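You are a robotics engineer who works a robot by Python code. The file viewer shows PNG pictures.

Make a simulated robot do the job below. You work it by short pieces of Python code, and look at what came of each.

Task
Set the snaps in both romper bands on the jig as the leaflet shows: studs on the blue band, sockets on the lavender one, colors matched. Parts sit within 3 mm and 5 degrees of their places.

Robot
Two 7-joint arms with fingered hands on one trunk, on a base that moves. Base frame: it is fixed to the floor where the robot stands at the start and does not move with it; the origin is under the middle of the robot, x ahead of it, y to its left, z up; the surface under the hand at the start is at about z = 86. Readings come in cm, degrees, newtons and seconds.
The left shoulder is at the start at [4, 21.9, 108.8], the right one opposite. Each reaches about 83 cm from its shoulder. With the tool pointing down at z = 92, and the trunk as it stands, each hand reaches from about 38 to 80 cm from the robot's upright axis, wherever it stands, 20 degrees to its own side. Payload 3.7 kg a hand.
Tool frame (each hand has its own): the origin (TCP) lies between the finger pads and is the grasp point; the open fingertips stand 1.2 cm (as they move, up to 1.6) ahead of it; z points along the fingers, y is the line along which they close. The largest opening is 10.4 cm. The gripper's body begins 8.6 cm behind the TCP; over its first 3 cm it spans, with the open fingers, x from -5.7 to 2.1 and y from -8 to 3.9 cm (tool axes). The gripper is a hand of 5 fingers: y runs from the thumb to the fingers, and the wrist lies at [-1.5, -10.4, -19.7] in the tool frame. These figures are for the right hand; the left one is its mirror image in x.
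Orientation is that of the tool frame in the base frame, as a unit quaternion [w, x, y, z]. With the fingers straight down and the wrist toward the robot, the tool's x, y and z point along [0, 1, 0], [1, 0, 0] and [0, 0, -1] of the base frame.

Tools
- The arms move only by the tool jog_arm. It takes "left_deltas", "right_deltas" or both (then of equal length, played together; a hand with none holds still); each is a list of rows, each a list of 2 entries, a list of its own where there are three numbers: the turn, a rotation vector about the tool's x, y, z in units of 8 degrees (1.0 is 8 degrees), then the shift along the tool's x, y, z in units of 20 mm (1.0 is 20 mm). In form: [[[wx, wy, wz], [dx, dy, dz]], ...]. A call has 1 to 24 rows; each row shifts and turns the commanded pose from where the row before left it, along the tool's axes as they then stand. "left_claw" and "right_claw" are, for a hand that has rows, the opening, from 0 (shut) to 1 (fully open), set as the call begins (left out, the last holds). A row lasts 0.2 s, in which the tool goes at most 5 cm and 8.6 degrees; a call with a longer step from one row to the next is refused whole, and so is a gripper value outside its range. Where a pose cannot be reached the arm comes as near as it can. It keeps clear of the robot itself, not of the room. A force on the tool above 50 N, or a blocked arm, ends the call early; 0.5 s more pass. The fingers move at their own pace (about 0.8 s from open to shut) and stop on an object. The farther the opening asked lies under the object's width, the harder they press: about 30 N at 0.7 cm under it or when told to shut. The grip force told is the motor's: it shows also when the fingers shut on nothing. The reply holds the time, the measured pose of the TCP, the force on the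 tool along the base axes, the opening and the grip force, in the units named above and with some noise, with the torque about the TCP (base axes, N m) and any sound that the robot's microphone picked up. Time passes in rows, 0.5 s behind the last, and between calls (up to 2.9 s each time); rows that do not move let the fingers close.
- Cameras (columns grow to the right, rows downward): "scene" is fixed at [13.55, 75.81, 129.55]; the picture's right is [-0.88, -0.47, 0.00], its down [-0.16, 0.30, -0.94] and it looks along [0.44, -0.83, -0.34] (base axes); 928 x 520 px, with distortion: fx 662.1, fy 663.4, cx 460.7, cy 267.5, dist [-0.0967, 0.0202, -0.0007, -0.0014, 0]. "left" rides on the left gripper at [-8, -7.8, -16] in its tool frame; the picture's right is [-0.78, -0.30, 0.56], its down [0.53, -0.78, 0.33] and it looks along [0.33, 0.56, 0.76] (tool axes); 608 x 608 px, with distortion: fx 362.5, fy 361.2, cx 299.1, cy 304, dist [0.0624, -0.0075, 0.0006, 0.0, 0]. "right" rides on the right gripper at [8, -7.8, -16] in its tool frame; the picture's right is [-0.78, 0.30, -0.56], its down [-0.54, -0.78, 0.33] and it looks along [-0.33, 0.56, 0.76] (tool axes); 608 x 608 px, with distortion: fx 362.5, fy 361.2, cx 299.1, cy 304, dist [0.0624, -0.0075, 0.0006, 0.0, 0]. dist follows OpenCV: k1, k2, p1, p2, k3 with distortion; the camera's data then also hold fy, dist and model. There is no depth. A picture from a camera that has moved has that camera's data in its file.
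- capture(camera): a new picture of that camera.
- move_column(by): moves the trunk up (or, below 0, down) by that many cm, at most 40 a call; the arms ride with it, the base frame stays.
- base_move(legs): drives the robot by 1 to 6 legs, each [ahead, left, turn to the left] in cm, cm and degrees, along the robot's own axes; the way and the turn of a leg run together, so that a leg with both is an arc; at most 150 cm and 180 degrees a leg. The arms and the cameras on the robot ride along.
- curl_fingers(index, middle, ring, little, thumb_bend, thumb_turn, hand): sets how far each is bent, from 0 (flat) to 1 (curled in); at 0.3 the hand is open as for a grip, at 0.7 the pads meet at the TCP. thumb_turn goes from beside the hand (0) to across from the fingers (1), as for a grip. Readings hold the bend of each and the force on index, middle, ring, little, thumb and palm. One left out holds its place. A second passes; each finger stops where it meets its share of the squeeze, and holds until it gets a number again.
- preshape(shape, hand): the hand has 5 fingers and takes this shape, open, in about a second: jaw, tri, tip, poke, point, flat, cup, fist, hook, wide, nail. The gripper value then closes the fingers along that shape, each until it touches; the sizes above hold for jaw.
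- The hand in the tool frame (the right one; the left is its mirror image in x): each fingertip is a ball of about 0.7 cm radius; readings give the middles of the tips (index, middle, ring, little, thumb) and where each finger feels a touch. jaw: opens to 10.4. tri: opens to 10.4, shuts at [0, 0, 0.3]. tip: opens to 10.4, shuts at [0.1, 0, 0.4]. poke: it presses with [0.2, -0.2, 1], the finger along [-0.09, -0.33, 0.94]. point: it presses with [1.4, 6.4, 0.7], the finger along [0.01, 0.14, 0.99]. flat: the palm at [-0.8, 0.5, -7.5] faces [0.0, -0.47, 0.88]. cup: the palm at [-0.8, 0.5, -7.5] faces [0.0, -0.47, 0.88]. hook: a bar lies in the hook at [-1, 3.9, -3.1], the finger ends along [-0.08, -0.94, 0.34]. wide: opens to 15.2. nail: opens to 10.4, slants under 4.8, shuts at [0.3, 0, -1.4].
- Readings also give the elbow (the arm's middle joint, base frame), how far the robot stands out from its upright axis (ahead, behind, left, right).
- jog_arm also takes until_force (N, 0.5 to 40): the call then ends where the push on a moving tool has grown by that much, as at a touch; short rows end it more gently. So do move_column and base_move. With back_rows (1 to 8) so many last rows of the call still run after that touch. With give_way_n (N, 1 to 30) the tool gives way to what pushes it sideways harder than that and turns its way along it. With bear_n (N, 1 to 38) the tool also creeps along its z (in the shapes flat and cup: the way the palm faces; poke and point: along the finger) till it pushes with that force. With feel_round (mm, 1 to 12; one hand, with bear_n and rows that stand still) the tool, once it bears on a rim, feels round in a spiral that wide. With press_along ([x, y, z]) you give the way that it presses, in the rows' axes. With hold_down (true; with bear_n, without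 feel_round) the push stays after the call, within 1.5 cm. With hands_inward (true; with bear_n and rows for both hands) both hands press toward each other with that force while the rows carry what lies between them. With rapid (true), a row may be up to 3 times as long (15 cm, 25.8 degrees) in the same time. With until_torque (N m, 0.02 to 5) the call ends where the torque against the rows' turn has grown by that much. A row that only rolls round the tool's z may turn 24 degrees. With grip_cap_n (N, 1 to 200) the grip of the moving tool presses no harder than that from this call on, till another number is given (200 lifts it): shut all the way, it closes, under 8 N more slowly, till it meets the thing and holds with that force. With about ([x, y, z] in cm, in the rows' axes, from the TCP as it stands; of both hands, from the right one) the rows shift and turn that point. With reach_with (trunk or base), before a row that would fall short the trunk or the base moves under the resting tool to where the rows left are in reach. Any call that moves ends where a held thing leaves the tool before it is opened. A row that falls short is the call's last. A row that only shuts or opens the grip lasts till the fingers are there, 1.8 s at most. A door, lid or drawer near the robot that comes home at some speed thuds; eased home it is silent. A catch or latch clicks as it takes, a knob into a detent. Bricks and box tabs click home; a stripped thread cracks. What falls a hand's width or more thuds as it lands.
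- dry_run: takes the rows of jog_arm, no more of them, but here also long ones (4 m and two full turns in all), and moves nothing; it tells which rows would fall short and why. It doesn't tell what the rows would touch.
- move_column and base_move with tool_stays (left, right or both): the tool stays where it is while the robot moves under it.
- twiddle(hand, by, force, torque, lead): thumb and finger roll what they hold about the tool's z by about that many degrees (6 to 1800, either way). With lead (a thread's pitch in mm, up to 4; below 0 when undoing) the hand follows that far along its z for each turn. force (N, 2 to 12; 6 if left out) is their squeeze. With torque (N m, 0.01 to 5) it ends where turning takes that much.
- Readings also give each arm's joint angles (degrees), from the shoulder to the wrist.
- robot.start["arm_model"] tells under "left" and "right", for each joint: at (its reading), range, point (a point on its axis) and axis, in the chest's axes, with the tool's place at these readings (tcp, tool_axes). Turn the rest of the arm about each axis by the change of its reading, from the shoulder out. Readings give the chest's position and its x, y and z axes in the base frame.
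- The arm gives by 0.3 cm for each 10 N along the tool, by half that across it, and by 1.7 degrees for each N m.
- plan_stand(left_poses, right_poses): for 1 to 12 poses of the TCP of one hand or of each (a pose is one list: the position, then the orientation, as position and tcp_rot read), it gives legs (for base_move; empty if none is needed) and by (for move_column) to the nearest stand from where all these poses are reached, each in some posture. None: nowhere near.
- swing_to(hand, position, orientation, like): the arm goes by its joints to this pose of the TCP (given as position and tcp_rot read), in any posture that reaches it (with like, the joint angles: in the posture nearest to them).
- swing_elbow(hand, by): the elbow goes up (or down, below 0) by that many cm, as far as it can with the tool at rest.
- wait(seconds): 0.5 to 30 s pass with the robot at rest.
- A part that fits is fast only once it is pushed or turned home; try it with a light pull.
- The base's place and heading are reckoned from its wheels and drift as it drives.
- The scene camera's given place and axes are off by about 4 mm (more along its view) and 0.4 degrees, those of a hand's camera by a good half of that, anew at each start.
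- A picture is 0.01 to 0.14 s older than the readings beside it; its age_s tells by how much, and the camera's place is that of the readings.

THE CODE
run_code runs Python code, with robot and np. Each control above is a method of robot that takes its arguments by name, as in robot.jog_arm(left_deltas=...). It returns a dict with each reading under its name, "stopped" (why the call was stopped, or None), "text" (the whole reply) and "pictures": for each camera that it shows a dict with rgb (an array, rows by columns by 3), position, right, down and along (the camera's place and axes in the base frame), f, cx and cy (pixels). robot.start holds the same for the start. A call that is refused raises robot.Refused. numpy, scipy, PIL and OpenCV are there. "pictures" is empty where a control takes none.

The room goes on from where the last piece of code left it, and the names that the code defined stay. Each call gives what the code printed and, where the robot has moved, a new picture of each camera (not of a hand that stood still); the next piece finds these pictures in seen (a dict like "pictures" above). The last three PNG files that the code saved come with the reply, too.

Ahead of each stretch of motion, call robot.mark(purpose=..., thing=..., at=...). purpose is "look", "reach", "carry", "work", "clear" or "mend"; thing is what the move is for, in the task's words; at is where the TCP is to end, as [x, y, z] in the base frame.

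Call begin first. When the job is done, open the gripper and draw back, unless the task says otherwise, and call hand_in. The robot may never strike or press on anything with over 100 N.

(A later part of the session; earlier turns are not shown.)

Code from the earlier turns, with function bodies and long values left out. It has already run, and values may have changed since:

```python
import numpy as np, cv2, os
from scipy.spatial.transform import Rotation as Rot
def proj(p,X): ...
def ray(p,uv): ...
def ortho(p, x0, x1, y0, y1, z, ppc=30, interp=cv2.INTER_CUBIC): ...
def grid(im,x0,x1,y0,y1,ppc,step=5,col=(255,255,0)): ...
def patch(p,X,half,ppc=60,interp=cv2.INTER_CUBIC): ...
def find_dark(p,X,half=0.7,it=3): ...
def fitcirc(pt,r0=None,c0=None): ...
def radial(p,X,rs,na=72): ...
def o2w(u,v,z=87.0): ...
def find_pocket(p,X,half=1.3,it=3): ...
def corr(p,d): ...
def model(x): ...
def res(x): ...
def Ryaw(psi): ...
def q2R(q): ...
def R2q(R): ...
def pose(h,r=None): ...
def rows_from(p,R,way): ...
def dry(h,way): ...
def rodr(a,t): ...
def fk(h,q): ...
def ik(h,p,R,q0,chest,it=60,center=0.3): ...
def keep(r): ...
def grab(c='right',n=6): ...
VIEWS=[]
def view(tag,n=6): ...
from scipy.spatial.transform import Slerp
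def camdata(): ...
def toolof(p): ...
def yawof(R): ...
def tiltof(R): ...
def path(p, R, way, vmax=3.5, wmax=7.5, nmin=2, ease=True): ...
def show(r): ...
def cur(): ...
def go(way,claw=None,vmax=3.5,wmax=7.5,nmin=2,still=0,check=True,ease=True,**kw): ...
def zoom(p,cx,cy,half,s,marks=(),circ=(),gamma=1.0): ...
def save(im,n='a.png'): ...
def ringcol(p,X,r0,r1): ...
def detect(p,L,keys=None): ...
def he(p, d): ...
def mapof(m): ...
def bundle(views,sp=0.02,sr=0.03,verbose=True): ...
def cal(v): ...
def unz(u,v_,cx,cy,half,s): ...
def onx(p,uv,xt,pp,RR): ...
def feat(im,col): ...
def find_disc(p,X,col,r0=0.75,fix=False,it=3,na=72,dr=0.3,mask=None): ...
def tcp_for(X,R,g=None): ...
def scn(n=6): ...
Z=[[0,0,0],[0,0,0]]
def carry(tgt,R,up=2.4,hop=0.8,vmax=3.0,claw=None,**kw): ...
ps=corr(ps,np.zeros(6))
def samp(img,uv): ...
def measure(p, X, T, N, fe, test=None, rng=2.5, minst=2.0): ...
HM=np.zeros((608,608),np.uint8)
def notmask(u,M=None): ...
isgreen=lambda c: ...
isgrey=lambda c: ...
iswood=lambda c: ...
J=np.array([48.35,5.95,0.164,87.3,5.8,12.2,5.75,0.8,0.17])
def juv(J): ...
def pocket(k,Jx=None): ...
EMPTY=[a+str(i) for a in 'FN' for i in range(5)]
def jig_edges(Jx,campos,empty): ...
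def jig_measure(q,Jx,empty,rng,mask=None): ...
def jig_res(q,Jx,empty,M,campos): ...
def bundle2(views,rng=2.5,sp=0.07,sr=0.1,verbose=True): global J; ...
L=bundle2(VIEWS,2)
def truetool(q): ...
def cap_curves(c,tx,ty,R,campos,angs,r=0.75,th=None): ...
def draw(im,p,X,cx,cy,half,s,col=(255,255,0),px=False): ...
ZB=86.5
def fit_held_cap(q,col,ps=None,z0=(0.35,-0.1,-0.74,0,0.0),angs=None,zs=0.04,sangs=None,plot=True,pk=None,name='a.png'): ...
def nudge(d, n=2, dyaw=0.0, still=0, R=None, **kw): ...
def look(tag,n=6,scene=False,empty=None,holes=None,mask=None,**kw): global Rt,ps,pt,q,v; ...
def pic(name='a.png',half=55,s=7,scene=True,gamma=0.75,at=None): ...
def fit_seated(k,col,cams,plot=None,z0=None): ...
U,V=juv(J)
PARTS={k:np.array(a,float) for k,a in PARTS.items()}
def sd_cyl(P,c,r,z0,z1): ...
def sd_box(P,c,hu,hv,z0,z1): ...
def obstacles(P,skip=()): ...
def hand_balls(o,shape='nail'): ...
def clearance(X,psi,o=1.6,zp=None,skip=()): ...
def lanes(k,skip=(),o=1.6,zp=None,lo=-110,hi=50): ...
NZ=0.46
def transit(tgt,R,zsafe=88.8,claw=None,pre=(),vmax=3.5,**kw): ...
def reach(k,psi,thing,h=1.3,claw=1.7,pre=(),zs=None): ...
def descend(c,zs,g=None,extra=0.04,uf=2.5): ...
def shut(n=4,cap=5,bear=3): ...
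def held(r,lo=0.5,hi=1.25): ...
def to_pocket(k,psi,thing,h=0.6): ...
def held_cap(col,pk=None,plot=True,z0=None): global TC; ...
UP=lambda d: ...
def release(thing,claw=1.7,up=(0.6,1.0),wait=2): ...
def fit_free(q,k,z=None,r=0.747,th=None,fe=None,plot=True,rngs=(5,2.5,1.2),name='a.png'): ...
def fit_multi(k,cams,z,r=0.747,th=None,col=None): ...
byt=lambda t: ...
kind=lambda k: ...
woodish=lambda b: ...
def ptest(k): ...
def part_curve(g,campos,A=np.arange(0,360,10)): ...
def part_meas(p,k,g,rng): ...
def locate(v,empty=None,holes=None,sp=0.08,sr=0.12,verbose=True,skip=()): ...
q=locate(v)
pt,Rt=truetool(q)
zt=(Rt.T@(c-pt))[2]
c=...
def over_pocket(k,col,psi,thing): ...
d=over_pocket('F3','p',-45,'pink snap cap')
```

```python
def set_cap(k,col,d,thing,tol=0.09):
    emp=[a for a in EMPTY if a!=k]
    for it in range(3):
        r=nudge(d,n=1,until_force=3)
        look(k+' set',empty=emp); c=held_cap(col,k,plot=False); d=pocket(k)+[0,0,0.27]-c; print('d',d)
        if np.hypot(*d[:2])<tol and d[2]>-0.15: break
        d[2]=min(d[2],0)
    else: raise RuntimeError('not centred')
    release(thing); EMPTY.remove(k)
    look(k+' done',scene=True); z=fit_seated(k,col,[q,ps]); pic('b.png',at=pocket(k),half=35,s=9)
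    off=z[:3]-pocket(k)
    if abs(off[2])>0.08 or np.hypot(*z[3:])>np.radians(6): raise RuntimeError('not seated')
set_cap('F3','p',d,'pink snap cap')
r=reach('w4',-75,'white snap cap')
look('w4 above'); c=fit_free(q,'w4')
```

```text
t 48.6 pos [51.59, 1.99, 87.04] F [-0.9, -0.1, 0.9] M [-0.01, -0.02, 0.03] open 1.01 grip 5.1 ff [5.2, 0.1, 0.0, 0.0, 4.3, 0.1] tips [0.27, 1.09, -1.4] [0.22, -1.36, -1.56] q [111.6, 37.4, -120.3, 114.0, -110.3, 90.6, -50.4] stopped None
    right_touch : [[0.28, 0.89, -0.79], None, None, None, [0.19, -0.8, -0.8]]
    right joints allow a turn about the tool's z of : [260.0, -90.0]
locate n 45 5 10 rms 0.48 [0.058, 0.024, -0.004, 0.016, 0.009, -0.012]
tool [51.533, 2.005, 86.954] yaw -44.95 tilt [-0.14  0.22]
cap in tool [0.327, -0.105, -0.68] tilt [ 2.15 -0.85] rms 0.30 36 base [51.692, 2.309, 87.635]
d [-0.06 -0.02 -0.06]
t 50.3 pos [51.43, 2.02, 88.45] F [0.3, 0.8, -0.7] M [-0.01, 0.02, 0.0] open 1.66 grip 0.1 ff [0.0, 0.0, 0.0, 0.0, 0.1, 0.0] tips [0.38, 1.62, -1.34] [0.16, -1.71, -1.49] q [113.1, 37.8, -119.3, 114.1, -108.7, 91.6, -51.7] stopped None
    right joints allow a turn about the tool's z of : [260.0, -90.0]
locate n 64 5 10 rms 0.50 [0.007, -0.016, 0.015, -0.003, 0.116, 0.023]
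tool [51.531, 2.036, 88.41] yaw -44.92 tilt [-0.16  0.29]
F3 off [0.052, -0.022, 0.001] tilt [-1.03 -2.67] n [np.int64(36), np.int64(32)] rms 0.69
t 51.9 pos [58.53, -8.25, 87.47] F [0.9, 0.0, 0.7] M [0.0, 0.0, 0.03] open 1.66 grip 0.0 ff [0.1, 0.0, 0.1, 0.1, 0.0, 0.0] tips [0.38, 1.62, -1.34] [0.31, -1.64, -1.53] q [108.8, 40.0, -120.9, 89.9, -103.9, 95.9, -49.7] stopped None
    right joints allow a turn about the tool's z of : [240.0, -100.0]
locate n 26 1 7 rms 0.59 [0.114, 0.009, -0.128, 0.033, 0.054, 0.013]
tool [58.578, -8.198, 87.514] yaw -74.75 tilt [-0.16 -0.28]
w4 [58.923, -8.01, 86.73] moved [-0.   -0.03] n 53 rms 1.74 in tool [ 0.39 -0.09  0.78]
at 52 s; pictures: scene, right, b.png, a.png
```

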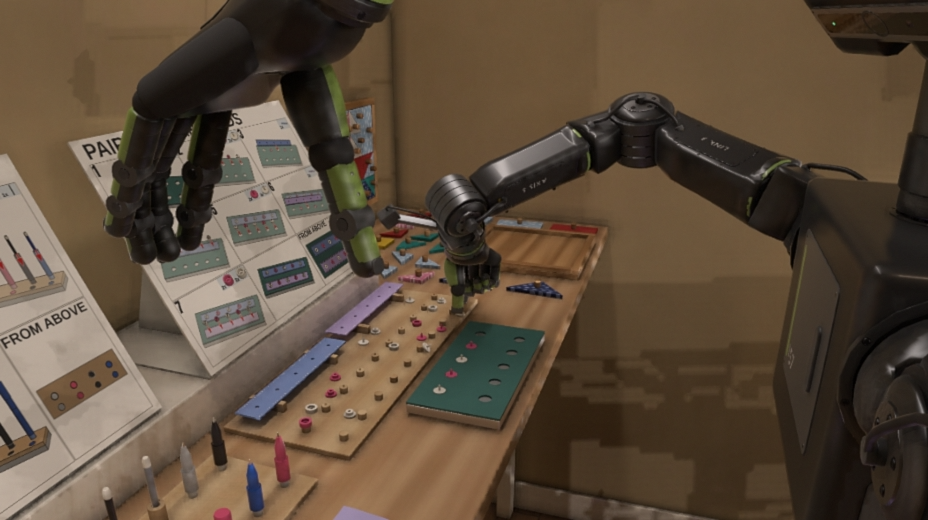

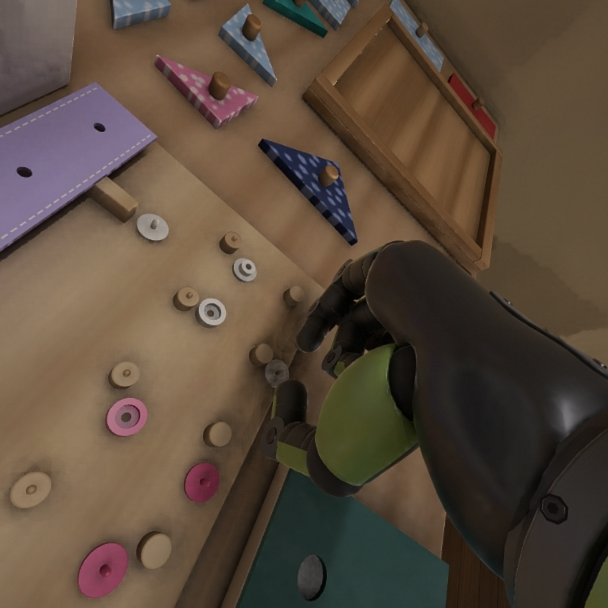

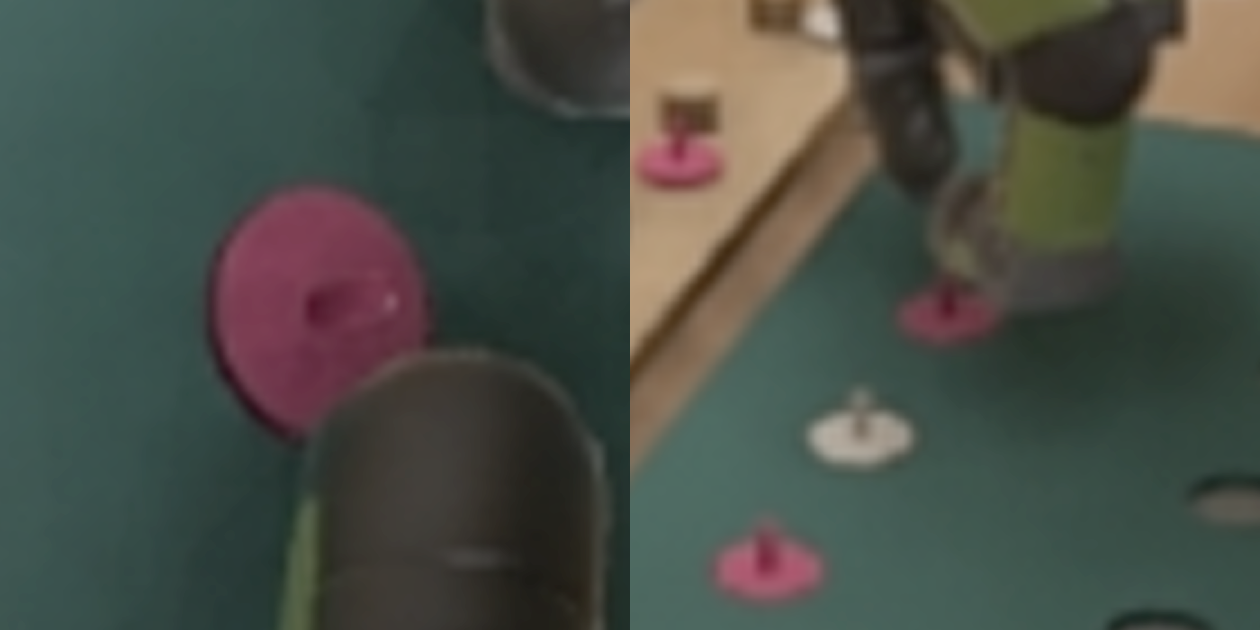

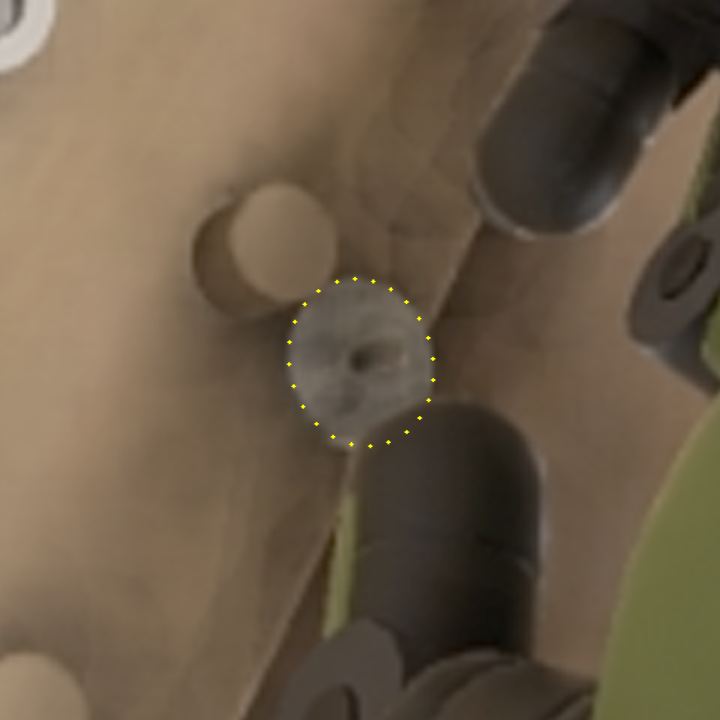

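```python
GRIP=np.array([0.30,-0.08,-NZ])
def pick_cap(k,c):
    r=descend(c,ZB,extra=0.0,uf=3)
    look(k+' down',skip=[k]); c=fit_free(q,k,name='c.png'); t=Rt.T@(c-pt)
    if not (0.12<t[0]<0.48 and abs(t[1]+0.08)<0.3 and t[2]<-0.45): raise RuntimeError('check before shutting')
    r=shut()
    if not held(r): look('miss'); pic(); raise RuntimeError('not held')
    del PARTS[k]
pick_cap('w4',c)
d=over_pocket('F4','w',-45,'white snap cap')
```

```text
move [ 0.08  0.03 -1.47]
t 53.1 pos [58.49, -8.11, 86.16] F [0.9, -0.6, 1.9] M [-0.01, -0.02, 0.02] open 1.68 grip 0.1 ff [1.8, 0.0, 0.0, 0.0, 0.1, 0.0] tips [0.37, 1.62, -1.4] [0.31, -1.64, -1.53] q [107.2, 39.6, -121.3, 89.6, -104.8, 94.6, -48.7] stopped None
    right_touch : [[0.62, 1.11, -0.67], None, None, None, None]
    right joints allow a turn about the tool's z of : [240.0, -100.0]
locate n 24 1 6 rms 0.54 [0.085, -0.023, 0.012, 0.041, 0.011, 0.024]
tool [58.612, -8.133, 86.067] yaw -74.68 tilt [-0.01 -0.26]
w4 [58.929, -8.014, 86.73] moved [ 0.01 -0.03] n 55 rms 1.64 in tool [ 0.34 -0.03 -0.66]
t 55.0 pos [58.51, -8.11, 86.16] F [-0.6, -0.1, 3.2] M [0.0, 0.0, 0.0] open 0.93 grip 5.1 ff [5.8, 0.1, 0.1, 0.0, 5.3, 0.1] tips [0.39, 1.08, -1.4] [0.25, -1.41, -1.45] q [107.1, 39.6, -121.3, 89.6, -104.8, 94.5, -48.8] stopped None
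    right_mean force : [-0.09, -0.25, 3.07]
    right_touch : [[0.39, 0.57, -0.89], None, None, None, [0.54, -0.89, -0.9]]
    right joints allow a turn about the tool's z of : [240.0, -100.0]
t 57.0 pos [52.21, -2.25, 87.71] F [-0.5, 0.9, 0.1] M [0.0, 0.01, 0.0] open 0.8 grip 3.4 ff [2.7, 0.0, 0.0, 0.0, 2.6, 0.0] tips [0.32, 1.07, -1.35] [0.25, -1.41, -1.45] q [112.3, 45.1, -120.4, 115.4, -113.3, 90.5, -56.0] stopped None
    right_touch : [[0.42, 0.62, -0.76], None, None, None, [0.53, -0.9, -0.84]]
    right joints allow a turn about the tool's z of : [260.0, -80.0]
locate n 50 4 8 rms 0.53 [0.09, 0.026, 0.147, 0.011, -0.118, -0.044]
tool [52.154, -2.175, 87.522] yaw -45.17 tilt [-0.1   0.13]
cap in tool [0.526, -0.215, -0.723] tilt [-0.33  1.2 ] rms 0.39 33 base [52.377, -1.654, 88.246]
d [-0.08 -0.2  -0.58]
t 57.9 pos [52.07, -2.4, 87.08] F [0.0, -0.2, 2.1] M [0.01, -0.03, 0.0] open 0.8 grip 2.9 ff [5.0, 0.0, 0.0, 0.0, 3.3, 0.0] tips [0.3, 1.03, -1.29] [0.25, -1.41, -1.45] q [111.7, 45.3, -120.7, 115.4, -113.9, 90.1, -55.7] stopped None
    right_touch : [[0.52, 0.82, -0.69], None, None, None, [0.48, -0.84, -0.7]]
    right joints allow a turn about the tool's z of : [260.0, -80.0]
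locate n 45 4 8 rms 0.50 [-0.07, -0.104, -0.021, 0.15, -0.01, -0.107]
tool [52.122, -2.287, 87.014] yaw -45.27 tilt [-0.07  0.23]
cap in tool [0.517, -0.21, -0.72] tilt [0.82 1.07] rms 0.46 35 base [52.342, -1.777, 87.736]
d [-0.05 -0.08 -0.12]
at 58 s; pictures: scene, right, c.png, a.png
```

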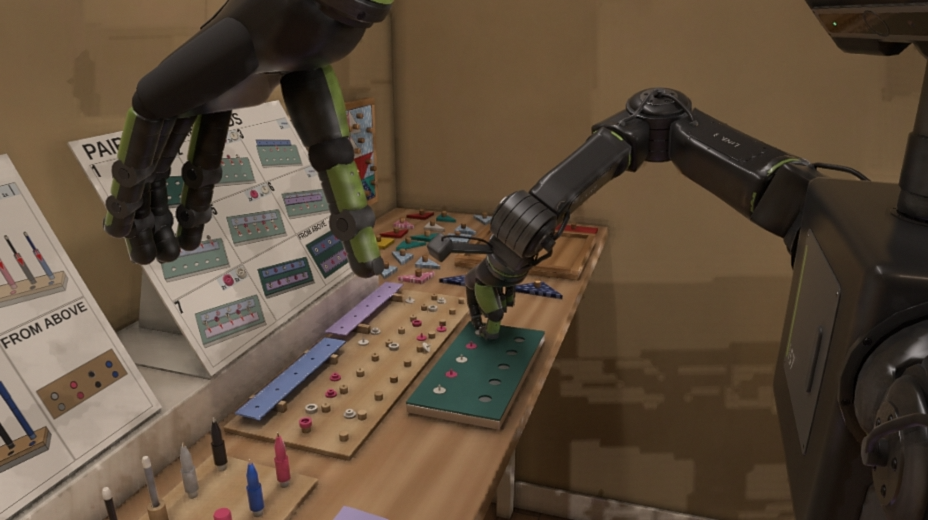

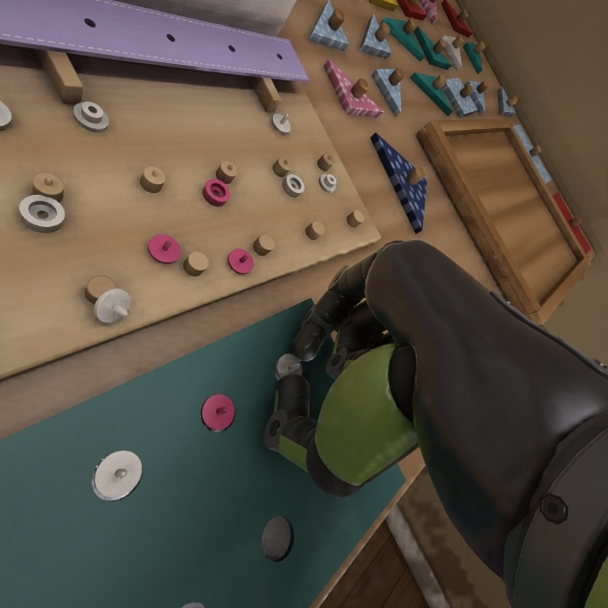

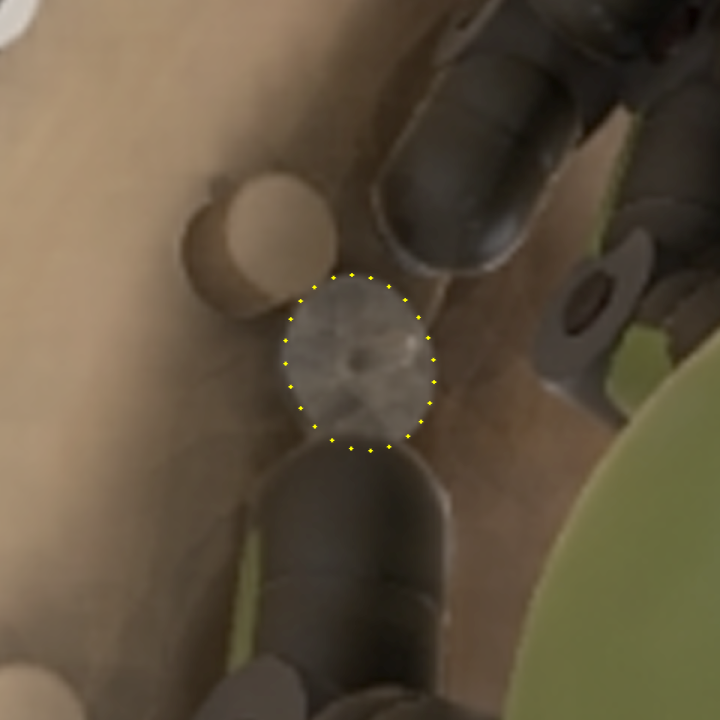

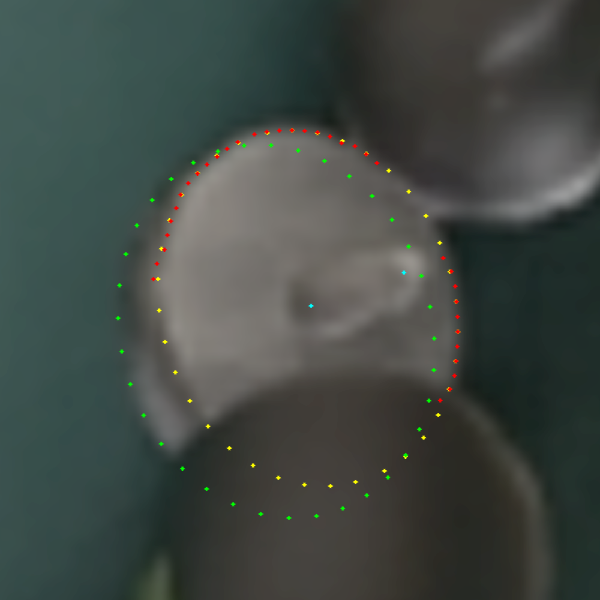

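```python
set_cap('F4','w',np.array([-0.06,-0.05,-0.03]),'white snap cap',tol=0.1)
SEAT={}
for k,col in (('F0','w'),('F1','p'),('F2','w'),('F3','p'),('F4','w')):
    cams_=[cal(a) for a in VIEWS if a['tag'] in ('F%d done'%i for i in range(int(k[1]),5))]+[ps]
    SEAT[k]=fit_seated(k,col,cams_)
```

```text
t 58.6 pos [51.97, -2.23, 87.15] F [0.2, -0.3, 1.5] M [0.0, -0.05, -0.01] open 0.82 grip 5.2 ff [5.7, 0.1, 0.0, 0.0, 4.7, 0.0] tips [0.41, 1.06, -1.39] [0.25, -1.41, -1.45] q [111.7, 45.4, -120.7, 115.6, -114.0, 90.1, -55.6] stopped None
    right_touch : [[0.54, 0.79, -0.78], None, None, None, [0.5, -0.92, -0.7]]
    right joints allow a turn about the tool's z of : [260.0, -80.0]
locate n 48 4 8 rms 0.54 [0.046, 0.079, 0.028, 0.079, 0.074, 0.017]
tool [52.044, -2.339, 86.974] yaw -45.22 tilt [-0.09  0.18]
cap in tool [0.52, -0.219, -0.717] tilt [-1.12  1.4 ] rms 0.38 35 base [52.259, -1.82, 87.692]
d [ 0.04 -0.04 -0.08]
t 60.5 pos [52.03, -2.45, 88.49] F [-0.4, -0.7, -0.3] M [0.01, 0.03, -0.01] open 1.63 grip 0.1 ff [0.0, 0.1, 0.0, 0.1, 0.0, 0.0] tips [0.31, 1.49, -1.3] [0.31, -1.68, -1.48] q [113.4, 45.9, -119.7, 115.8, -112.3, 91.3, -57.0] stopped None
    right joints allow a turn about the tool's z of : [260.0, -80.0]
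locate n 60 4 8 rms 0.50 [0.011, 0.014, -0.028, 0.027, 0.091, 0.025]
tool [52.003, -2.392, 88.48] yaw -45.23 tilt [-0.14  0.22]
F4 off [-0.026, -0.036, 0.012] tilt [-0.85 -1.41] n [np.int64(40), np.int64(43)] rms 0.72
F0 off [0.054, -0.026, 0.013] tilt [-0.2  -0.01] n [np.int64(33), np.int64(41), np.int64(34), np.int64(0), np.int64(0), np.int64(45)] rms 0.74
F1 off [0.028, -0.035, 0.011] tilt [ 0.85 -3.81] n [np.int64(37), np.int64(45), np.int64(39), np.int64(0), np.int64(43)] rms 0.77
F2 off [0.046, -0.037, 0.02] tilt [-0.27 -0.02] n [np.int64(41), np.int64(43), np.int64(33), np.int64(45)] rms 0.69
F3 off [0.047, -0.017, 0.017] tilt [-0.27 -3.1 ] n [np.int64(35), np.int64(45), np.int64(44)] rms 0.61
F4 off [-0.026, -0.036, 0.012] tilt [-0.85 -1.41] n [np.int64(40), np.int64(43)] rms 0.72
at 61 s; pictures: scene, right, b.png
```

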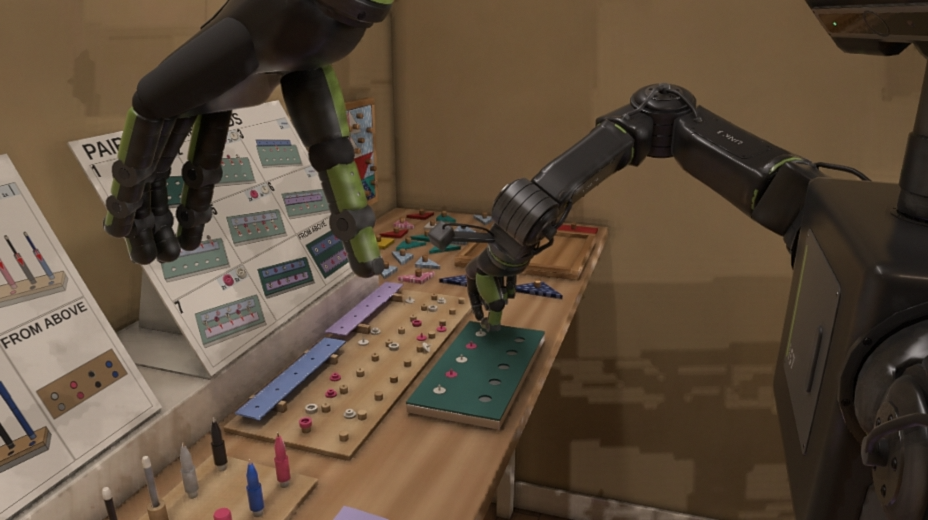

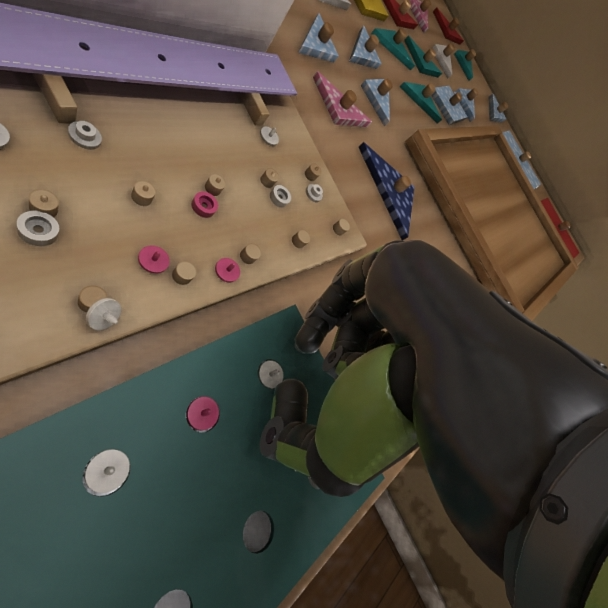

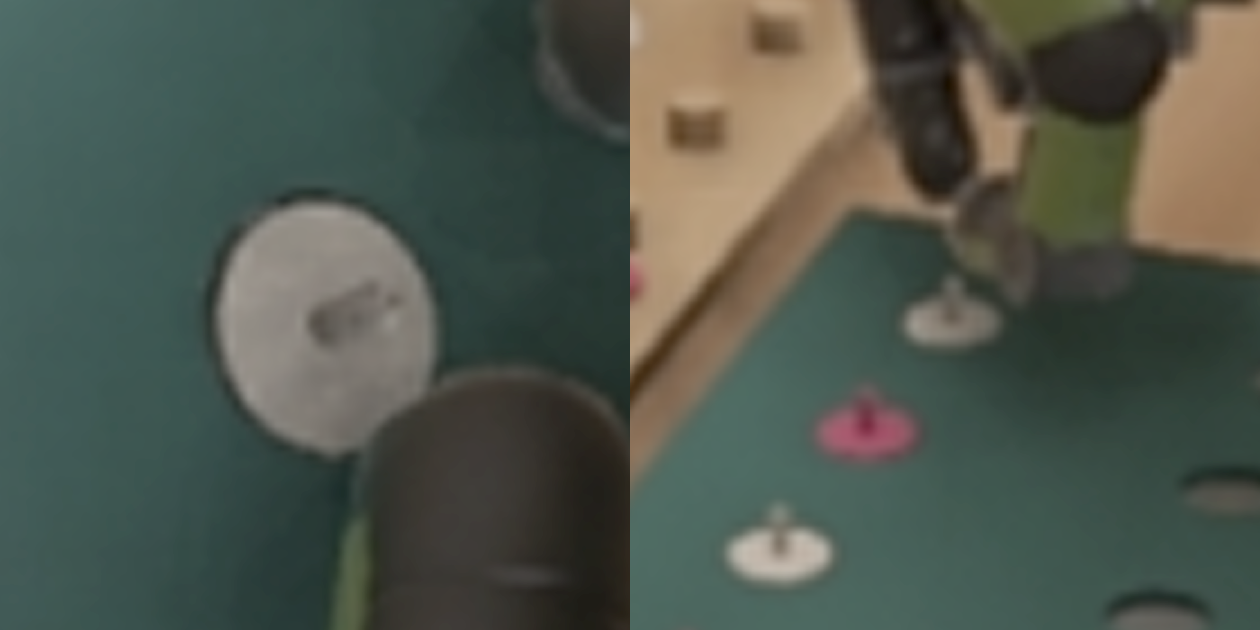

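```python
def orthoUV(p,c,hu,v0,v1,z,ppc=50):
    us=-hu+(np.arange(int(2*hu*ppc))+.5)/ppc; vs=v1-(np.arange(int((v1-v0)*ppc))+.5)/ppc
    VV,UU=np.meshgrid(vs,us,indexing='ij'); X=np.r_[c[:2],z]+UU.reshape(-1,1)*U+VV.reshape(-1,1)*V
    uv=proj(p,X).astype(np.float32); im=cv2.remap(p['rgb'],uv[:,0].reshape(UU.shape),uv[:,1].reshape(UU.shape),cv2.INTER_CUBIC)
    im=(255*(im/255.)**0.75).astype(np.uint8)
    for a in np.arange(np.ceil(v0),v1): 
        r_=int((v1-a)*ppc); cv2.line(im,(0,r_),(25,r_),(255,255,0),1); cv2.putText(im,'%g'%a,(28,r_+4),0,.45,(255,255,0),1)
    for a in np.arange(np.ceil(-hu),hu):
        c_=int((a+hu)*ppc); cv2.line(im,(c_,0),(c_,12),(255,255,0),1); cv2.putText(im,'%g'%a,(c_-6,26),0,.4,(255,255,0),1)
    return im
save(np.vstack([orthoUV(byt('p2 above'),L['b2'],13,-4,7,86.1),orthoUV(byt('w1 above'),L['l2'],13,-4,6,86.1)]),'a.png')
save(np.vstack([orthoUV(byt('p2 above'),L['b2'],13,-4,4,87.89),orthoUV(byt('w3 above'),L['b2'],13,-4,4,87.89),orthoUV(byt('F4 done'),L['l2'],13,-5,3,87.89)]),'b.png')
a=zoom(byt('p3 above'),150,90,110,3,gamma=.75); b=zoom(byt('F4 done'),230,80,110,3,gamma=.75); save(np.hstack([a,b]),'c.png')
```

```text
at 61 s; pictures: a.png, b.png, c.png
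```

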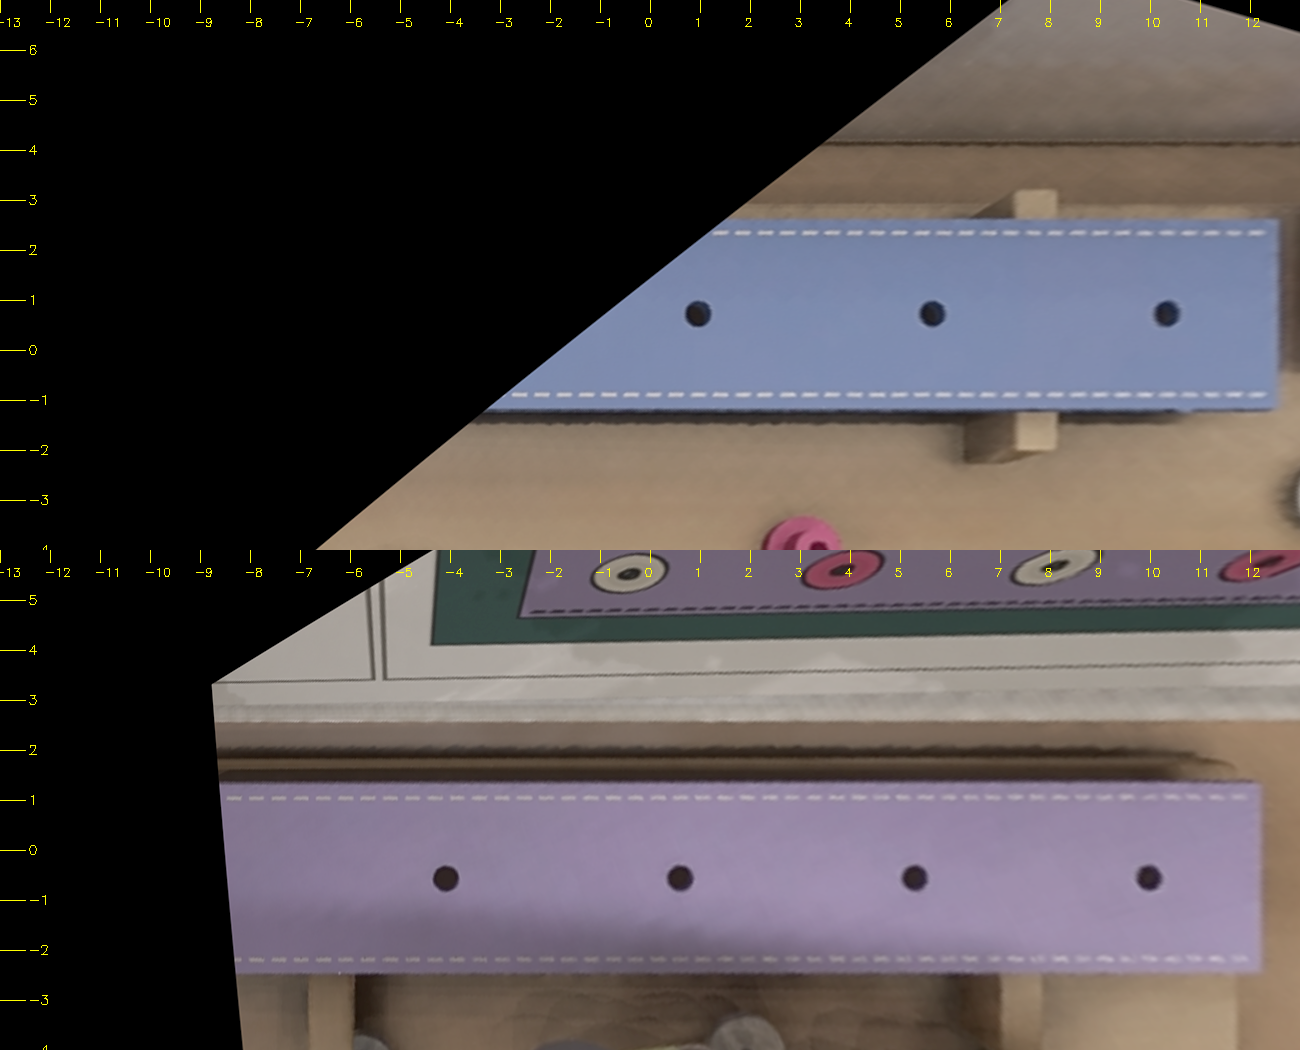

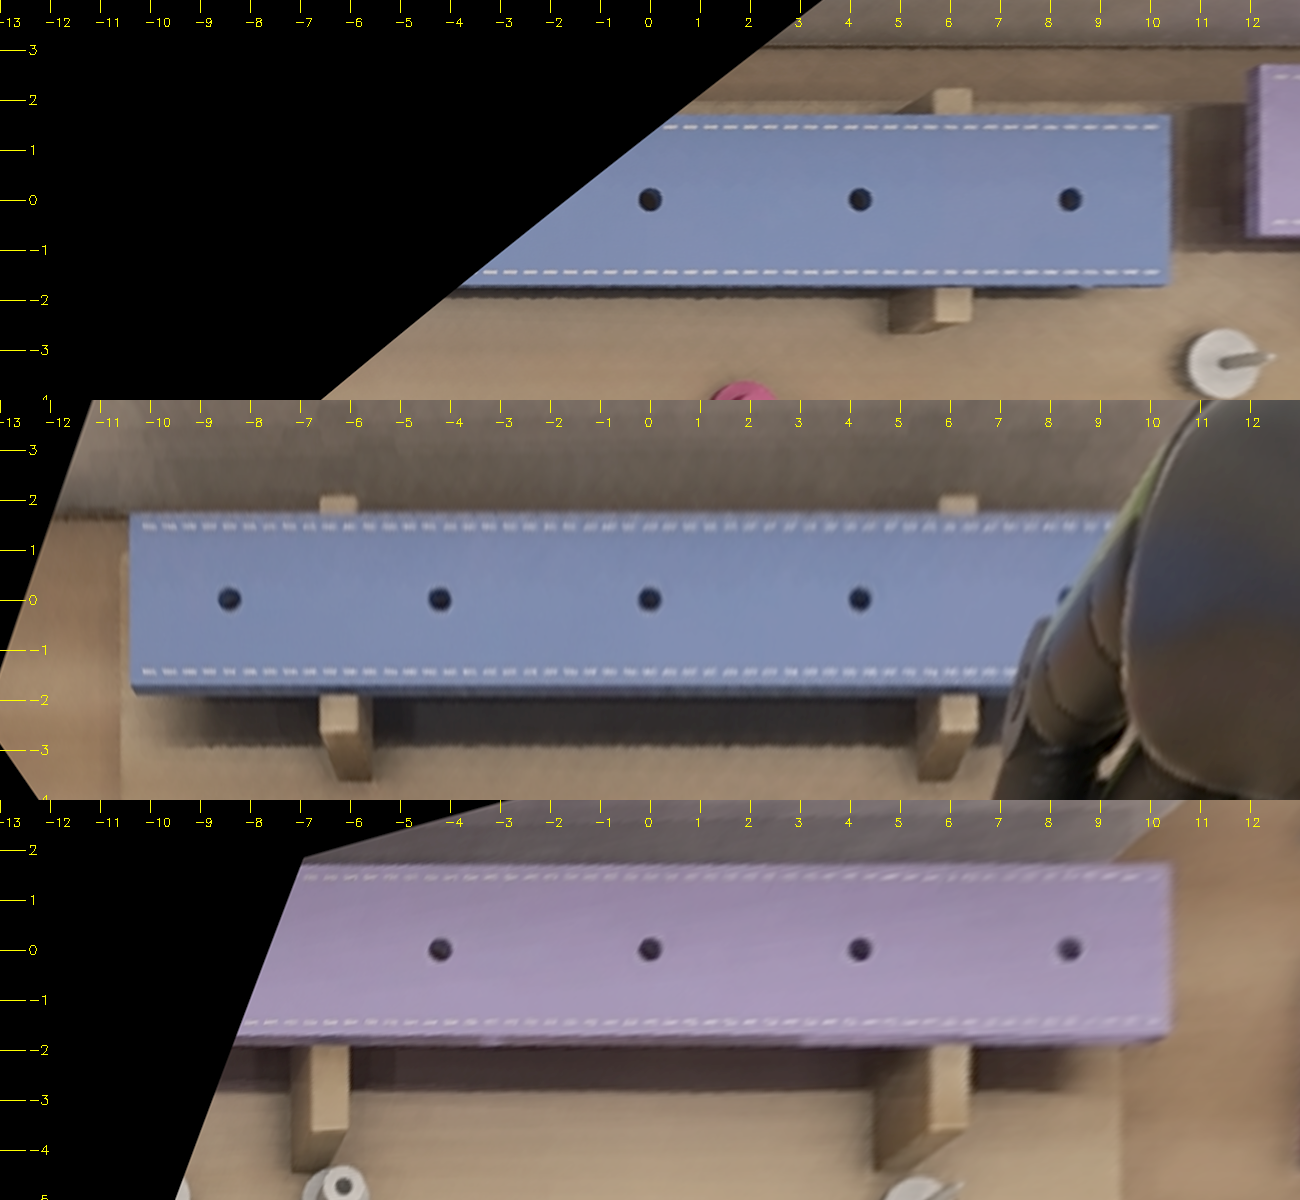

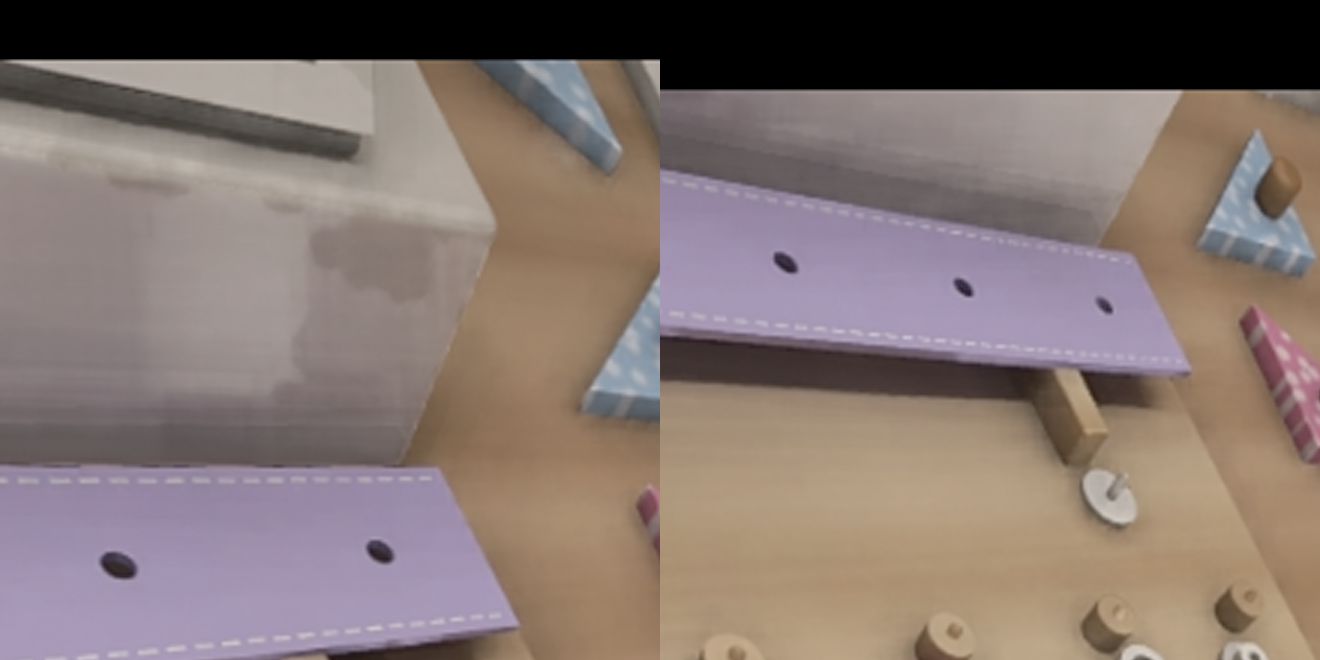

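```python
LEDGE=L['b2']+4.15*V
d_=ray(byt('p3 above'),[205,56.7])[0]; o_=byt('p3 above')['position']; print('stand top corner',o_+d_*((LEDGE-o_)@V)/(d_@V))
PSIB=np.degrees(J[2]); R=Ryaw(PSIB); ZT=L['b2'][2]
IDX=np.array([0.15,5.85,1.25])
tgt=L['b2']+0.9*V+[0,0,0.9]-R@IDX
robot.mark(purpose='reach',thing='blue band',at=[float(a) for a in tgt-[0,0,.9]])
p,Rc=cur(); sl=Slerp([0,1],Rot.from_matrix([Rc,R])); mid=p+(tgt-p)*0.3; mid[2]=92.5
r=go([(p+(tgt-p)*0.03+[0,0,1.2],sl(0.03).as_matrix()),(mid,sl(0.35).as_matrix())],wmax=8)
r=go([(tgt+[0,0,2.2]-0.8*V,sl(0.95).as_matrix()),(tgt,R)],claw=1.0,wmax=8)
HMO=HM.copy(); cv2.fillPoly(HMO,[np.array([[300,270],[335,250],[380,240],[330,400],[330,500],[230,525],[220,490],[255,445],[300,410]])],1)
look('blue hover',mask=HMO); pic(at=L['b2'],half=80,s=5); print(Rt.T@(L['b2']-pt))
```

```text
stand top corner [ 76.86 -11.84  91.68]
t 61.8 pos [55.12, 4.17, 92.64] F [0.5, -0.6, -0.7] M [-0.02, -0.01, 0.02] open 1.58 grip 0.0 ff [0.0, 0.0, 0.0, 0.1, 0.0, 0.0] tips [0.29, 1.61, -1.28] [0.31, -1.68, -1.48] q [115.9, 39.6, -115.8, 110.1, -110.8, 83.6, -74.4] stopped None
    right joints allow a turn about the tool's z of : [280.0, -70.0]
t 63.7 pos [62.55, 19.64, 90.02] F [-0.6, -0.3, 0.1] M [0.0, 0.01, -0.01] open 9.11 grip 0.2 ff [0.1, 0.0, 0.0, 0.0, 0.1, 0.0] tips [0.05, 5.91, 0.18] [0.02, -6.0, 0.02] q [104.8, 20.3, -110.8, 82.4, -109.5, 60.2, -109.0] stopped None
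    right joints allow a turn about the tool's z of : [80.0, -40.0]
locate n 0 3 6 rms 0.50 [0.087, -0.033, -0.046, 0.078, -0.071, -0.018]
tool [62.622, 19.696, 89.836] yaw 8.93 tilt [-0.01  0.05]
[0.11 4.88 1.94]
at 65 s; pictures: scene, right, a.png
```

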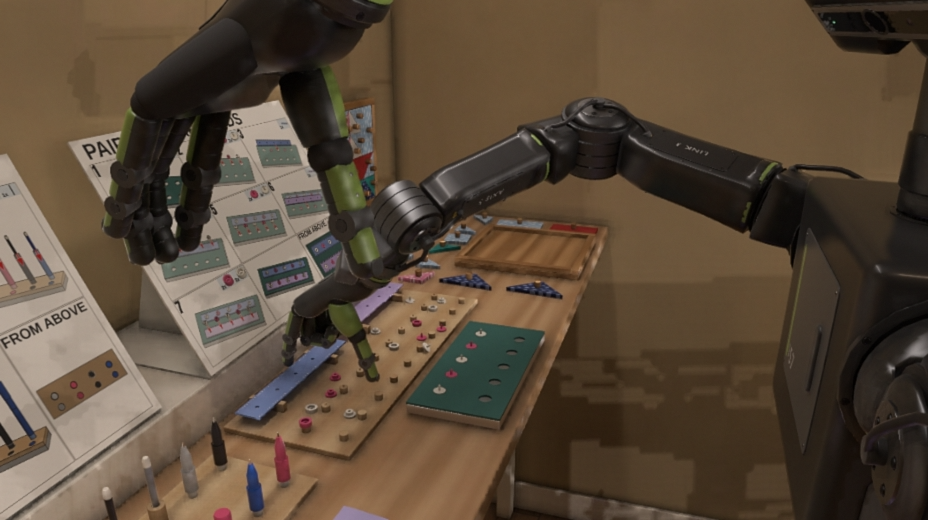

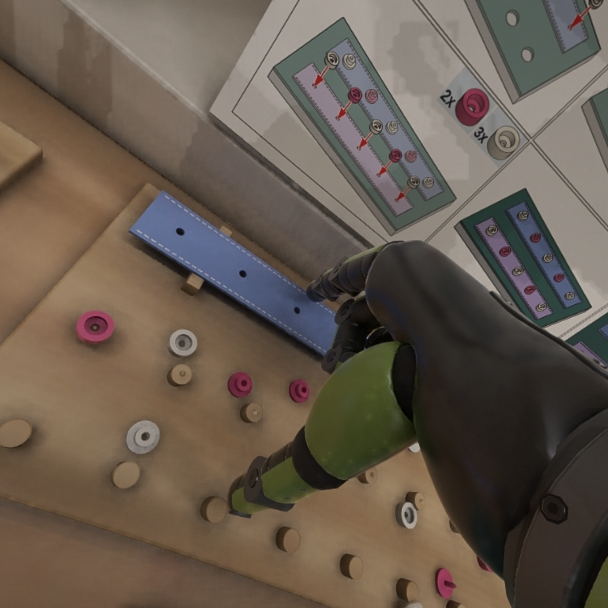

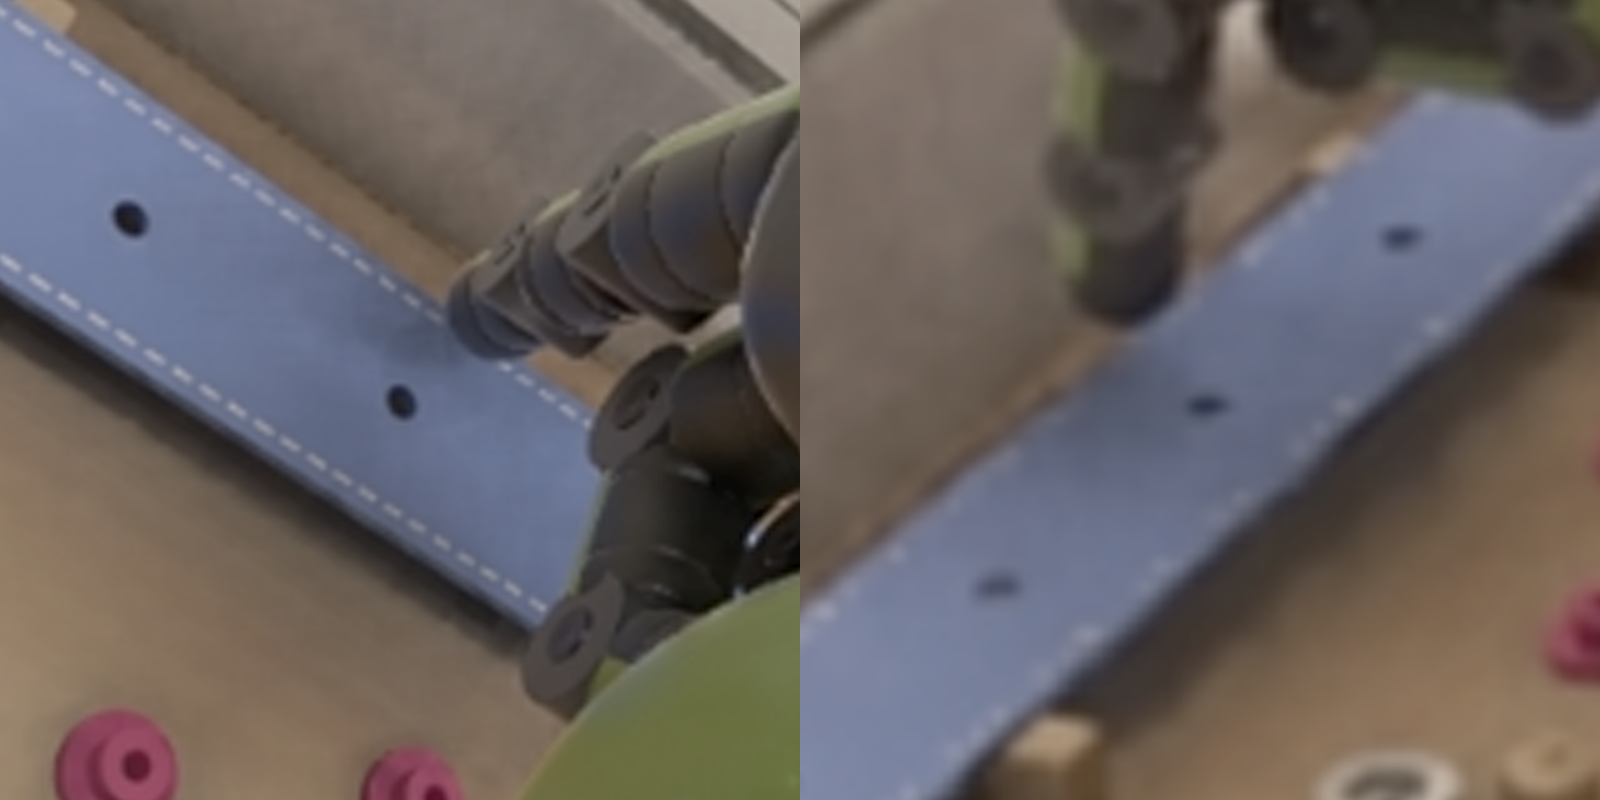

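```python
robot.mark(purpose='work',thing='blue band',at=[60.8,19.4,89.05])
r=keep(robot.jog_arm(right_deltas=[UP(-0.4),UP(-0.25),UP(-0.15),UP(-0.1)],until_force=3)); show(r)
look('blue touch',mask=HMO); print(Rt.T@(L['b2']-pt))
if r['right_finger forces'][0]>0.3:
    r=keep(robot.jog_arm(right_deltas=[Z]+[[[0,0,0],[0,-a/2,0]] for a in (0.2,0.3,0.3,0.2)],bear_n=3)); show(r)
    look('blue drag1',mask=HMO,holes=[]); 
    for k in ('b0','b1','b2'):
        Y=find_dark(q,L[k]-0.5*V,0.9); print(k,None if Y is None else [round(float((Y-L[k])@a),2) for a in (U,V)])
pic(at=L['b2'],half=80,s=5)
```

```text
t 67.2 pos [62.74, 19.73, 89.05] F [1.0, 0.7, 1.3] M [-0.01, -0.07, 0.02] open 9.01 grip 0.2 ff [1.3, 0.1, 0.0, 0.1, 0.0, 0.1] tips [0.05, 5.91, 0.18] [0.02, -6.0, 0.02] q [103.9, 20.3, -111.3, 82.6, -110.7, 59.5, -108.0] stopped None
    right_touch : [[0.04, 5.83, 0.78], None, None, None, None]
    right joints allow a turn about the tool's z of : [80.0, -40.0]
locate n 0 2 6 rms 0.59 [0.045, -0.07, 0.147, 0.026, -0.106, 0.039]
tool [62.711, 19.654, 88.959] yaw 8.95 tilt [0.02 0.1 ]
[0.16 4.8  1.07]
t 69.7 pos [61.9, 19.48, 89.21] F [1.7, 0.3, 3.7] M [0.04, -0.16, 0.02] open 9.04 grip 0.0 ff [3.3, 0.1, 0.0, 0.0, 0.0, 0.0] tips [0.1, 4.73, 0.43] [0.02, -6.0, 0.02] q [104.6, 21.3, -111.4, 85.4, -111.7, 60.2, -106.0] stopped None
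    right_touch : [[0.19, 5.0, 1.09], None, None, None, None]
    right joints allow a turn about the tool's z of : [90.0, -40.0]
locate n 2 0 6 rms 0.54 [0.035, -0.095, -0.017, -0.021, -0.089, 0.045]
tool [61.838, 19.466, 89.166] yaw 8.86 tilt [0.26 0.06]
b0 None
b1 None
b2 [0.45, -0.68]
at 71 s; pictures: scene, right, a.png
```

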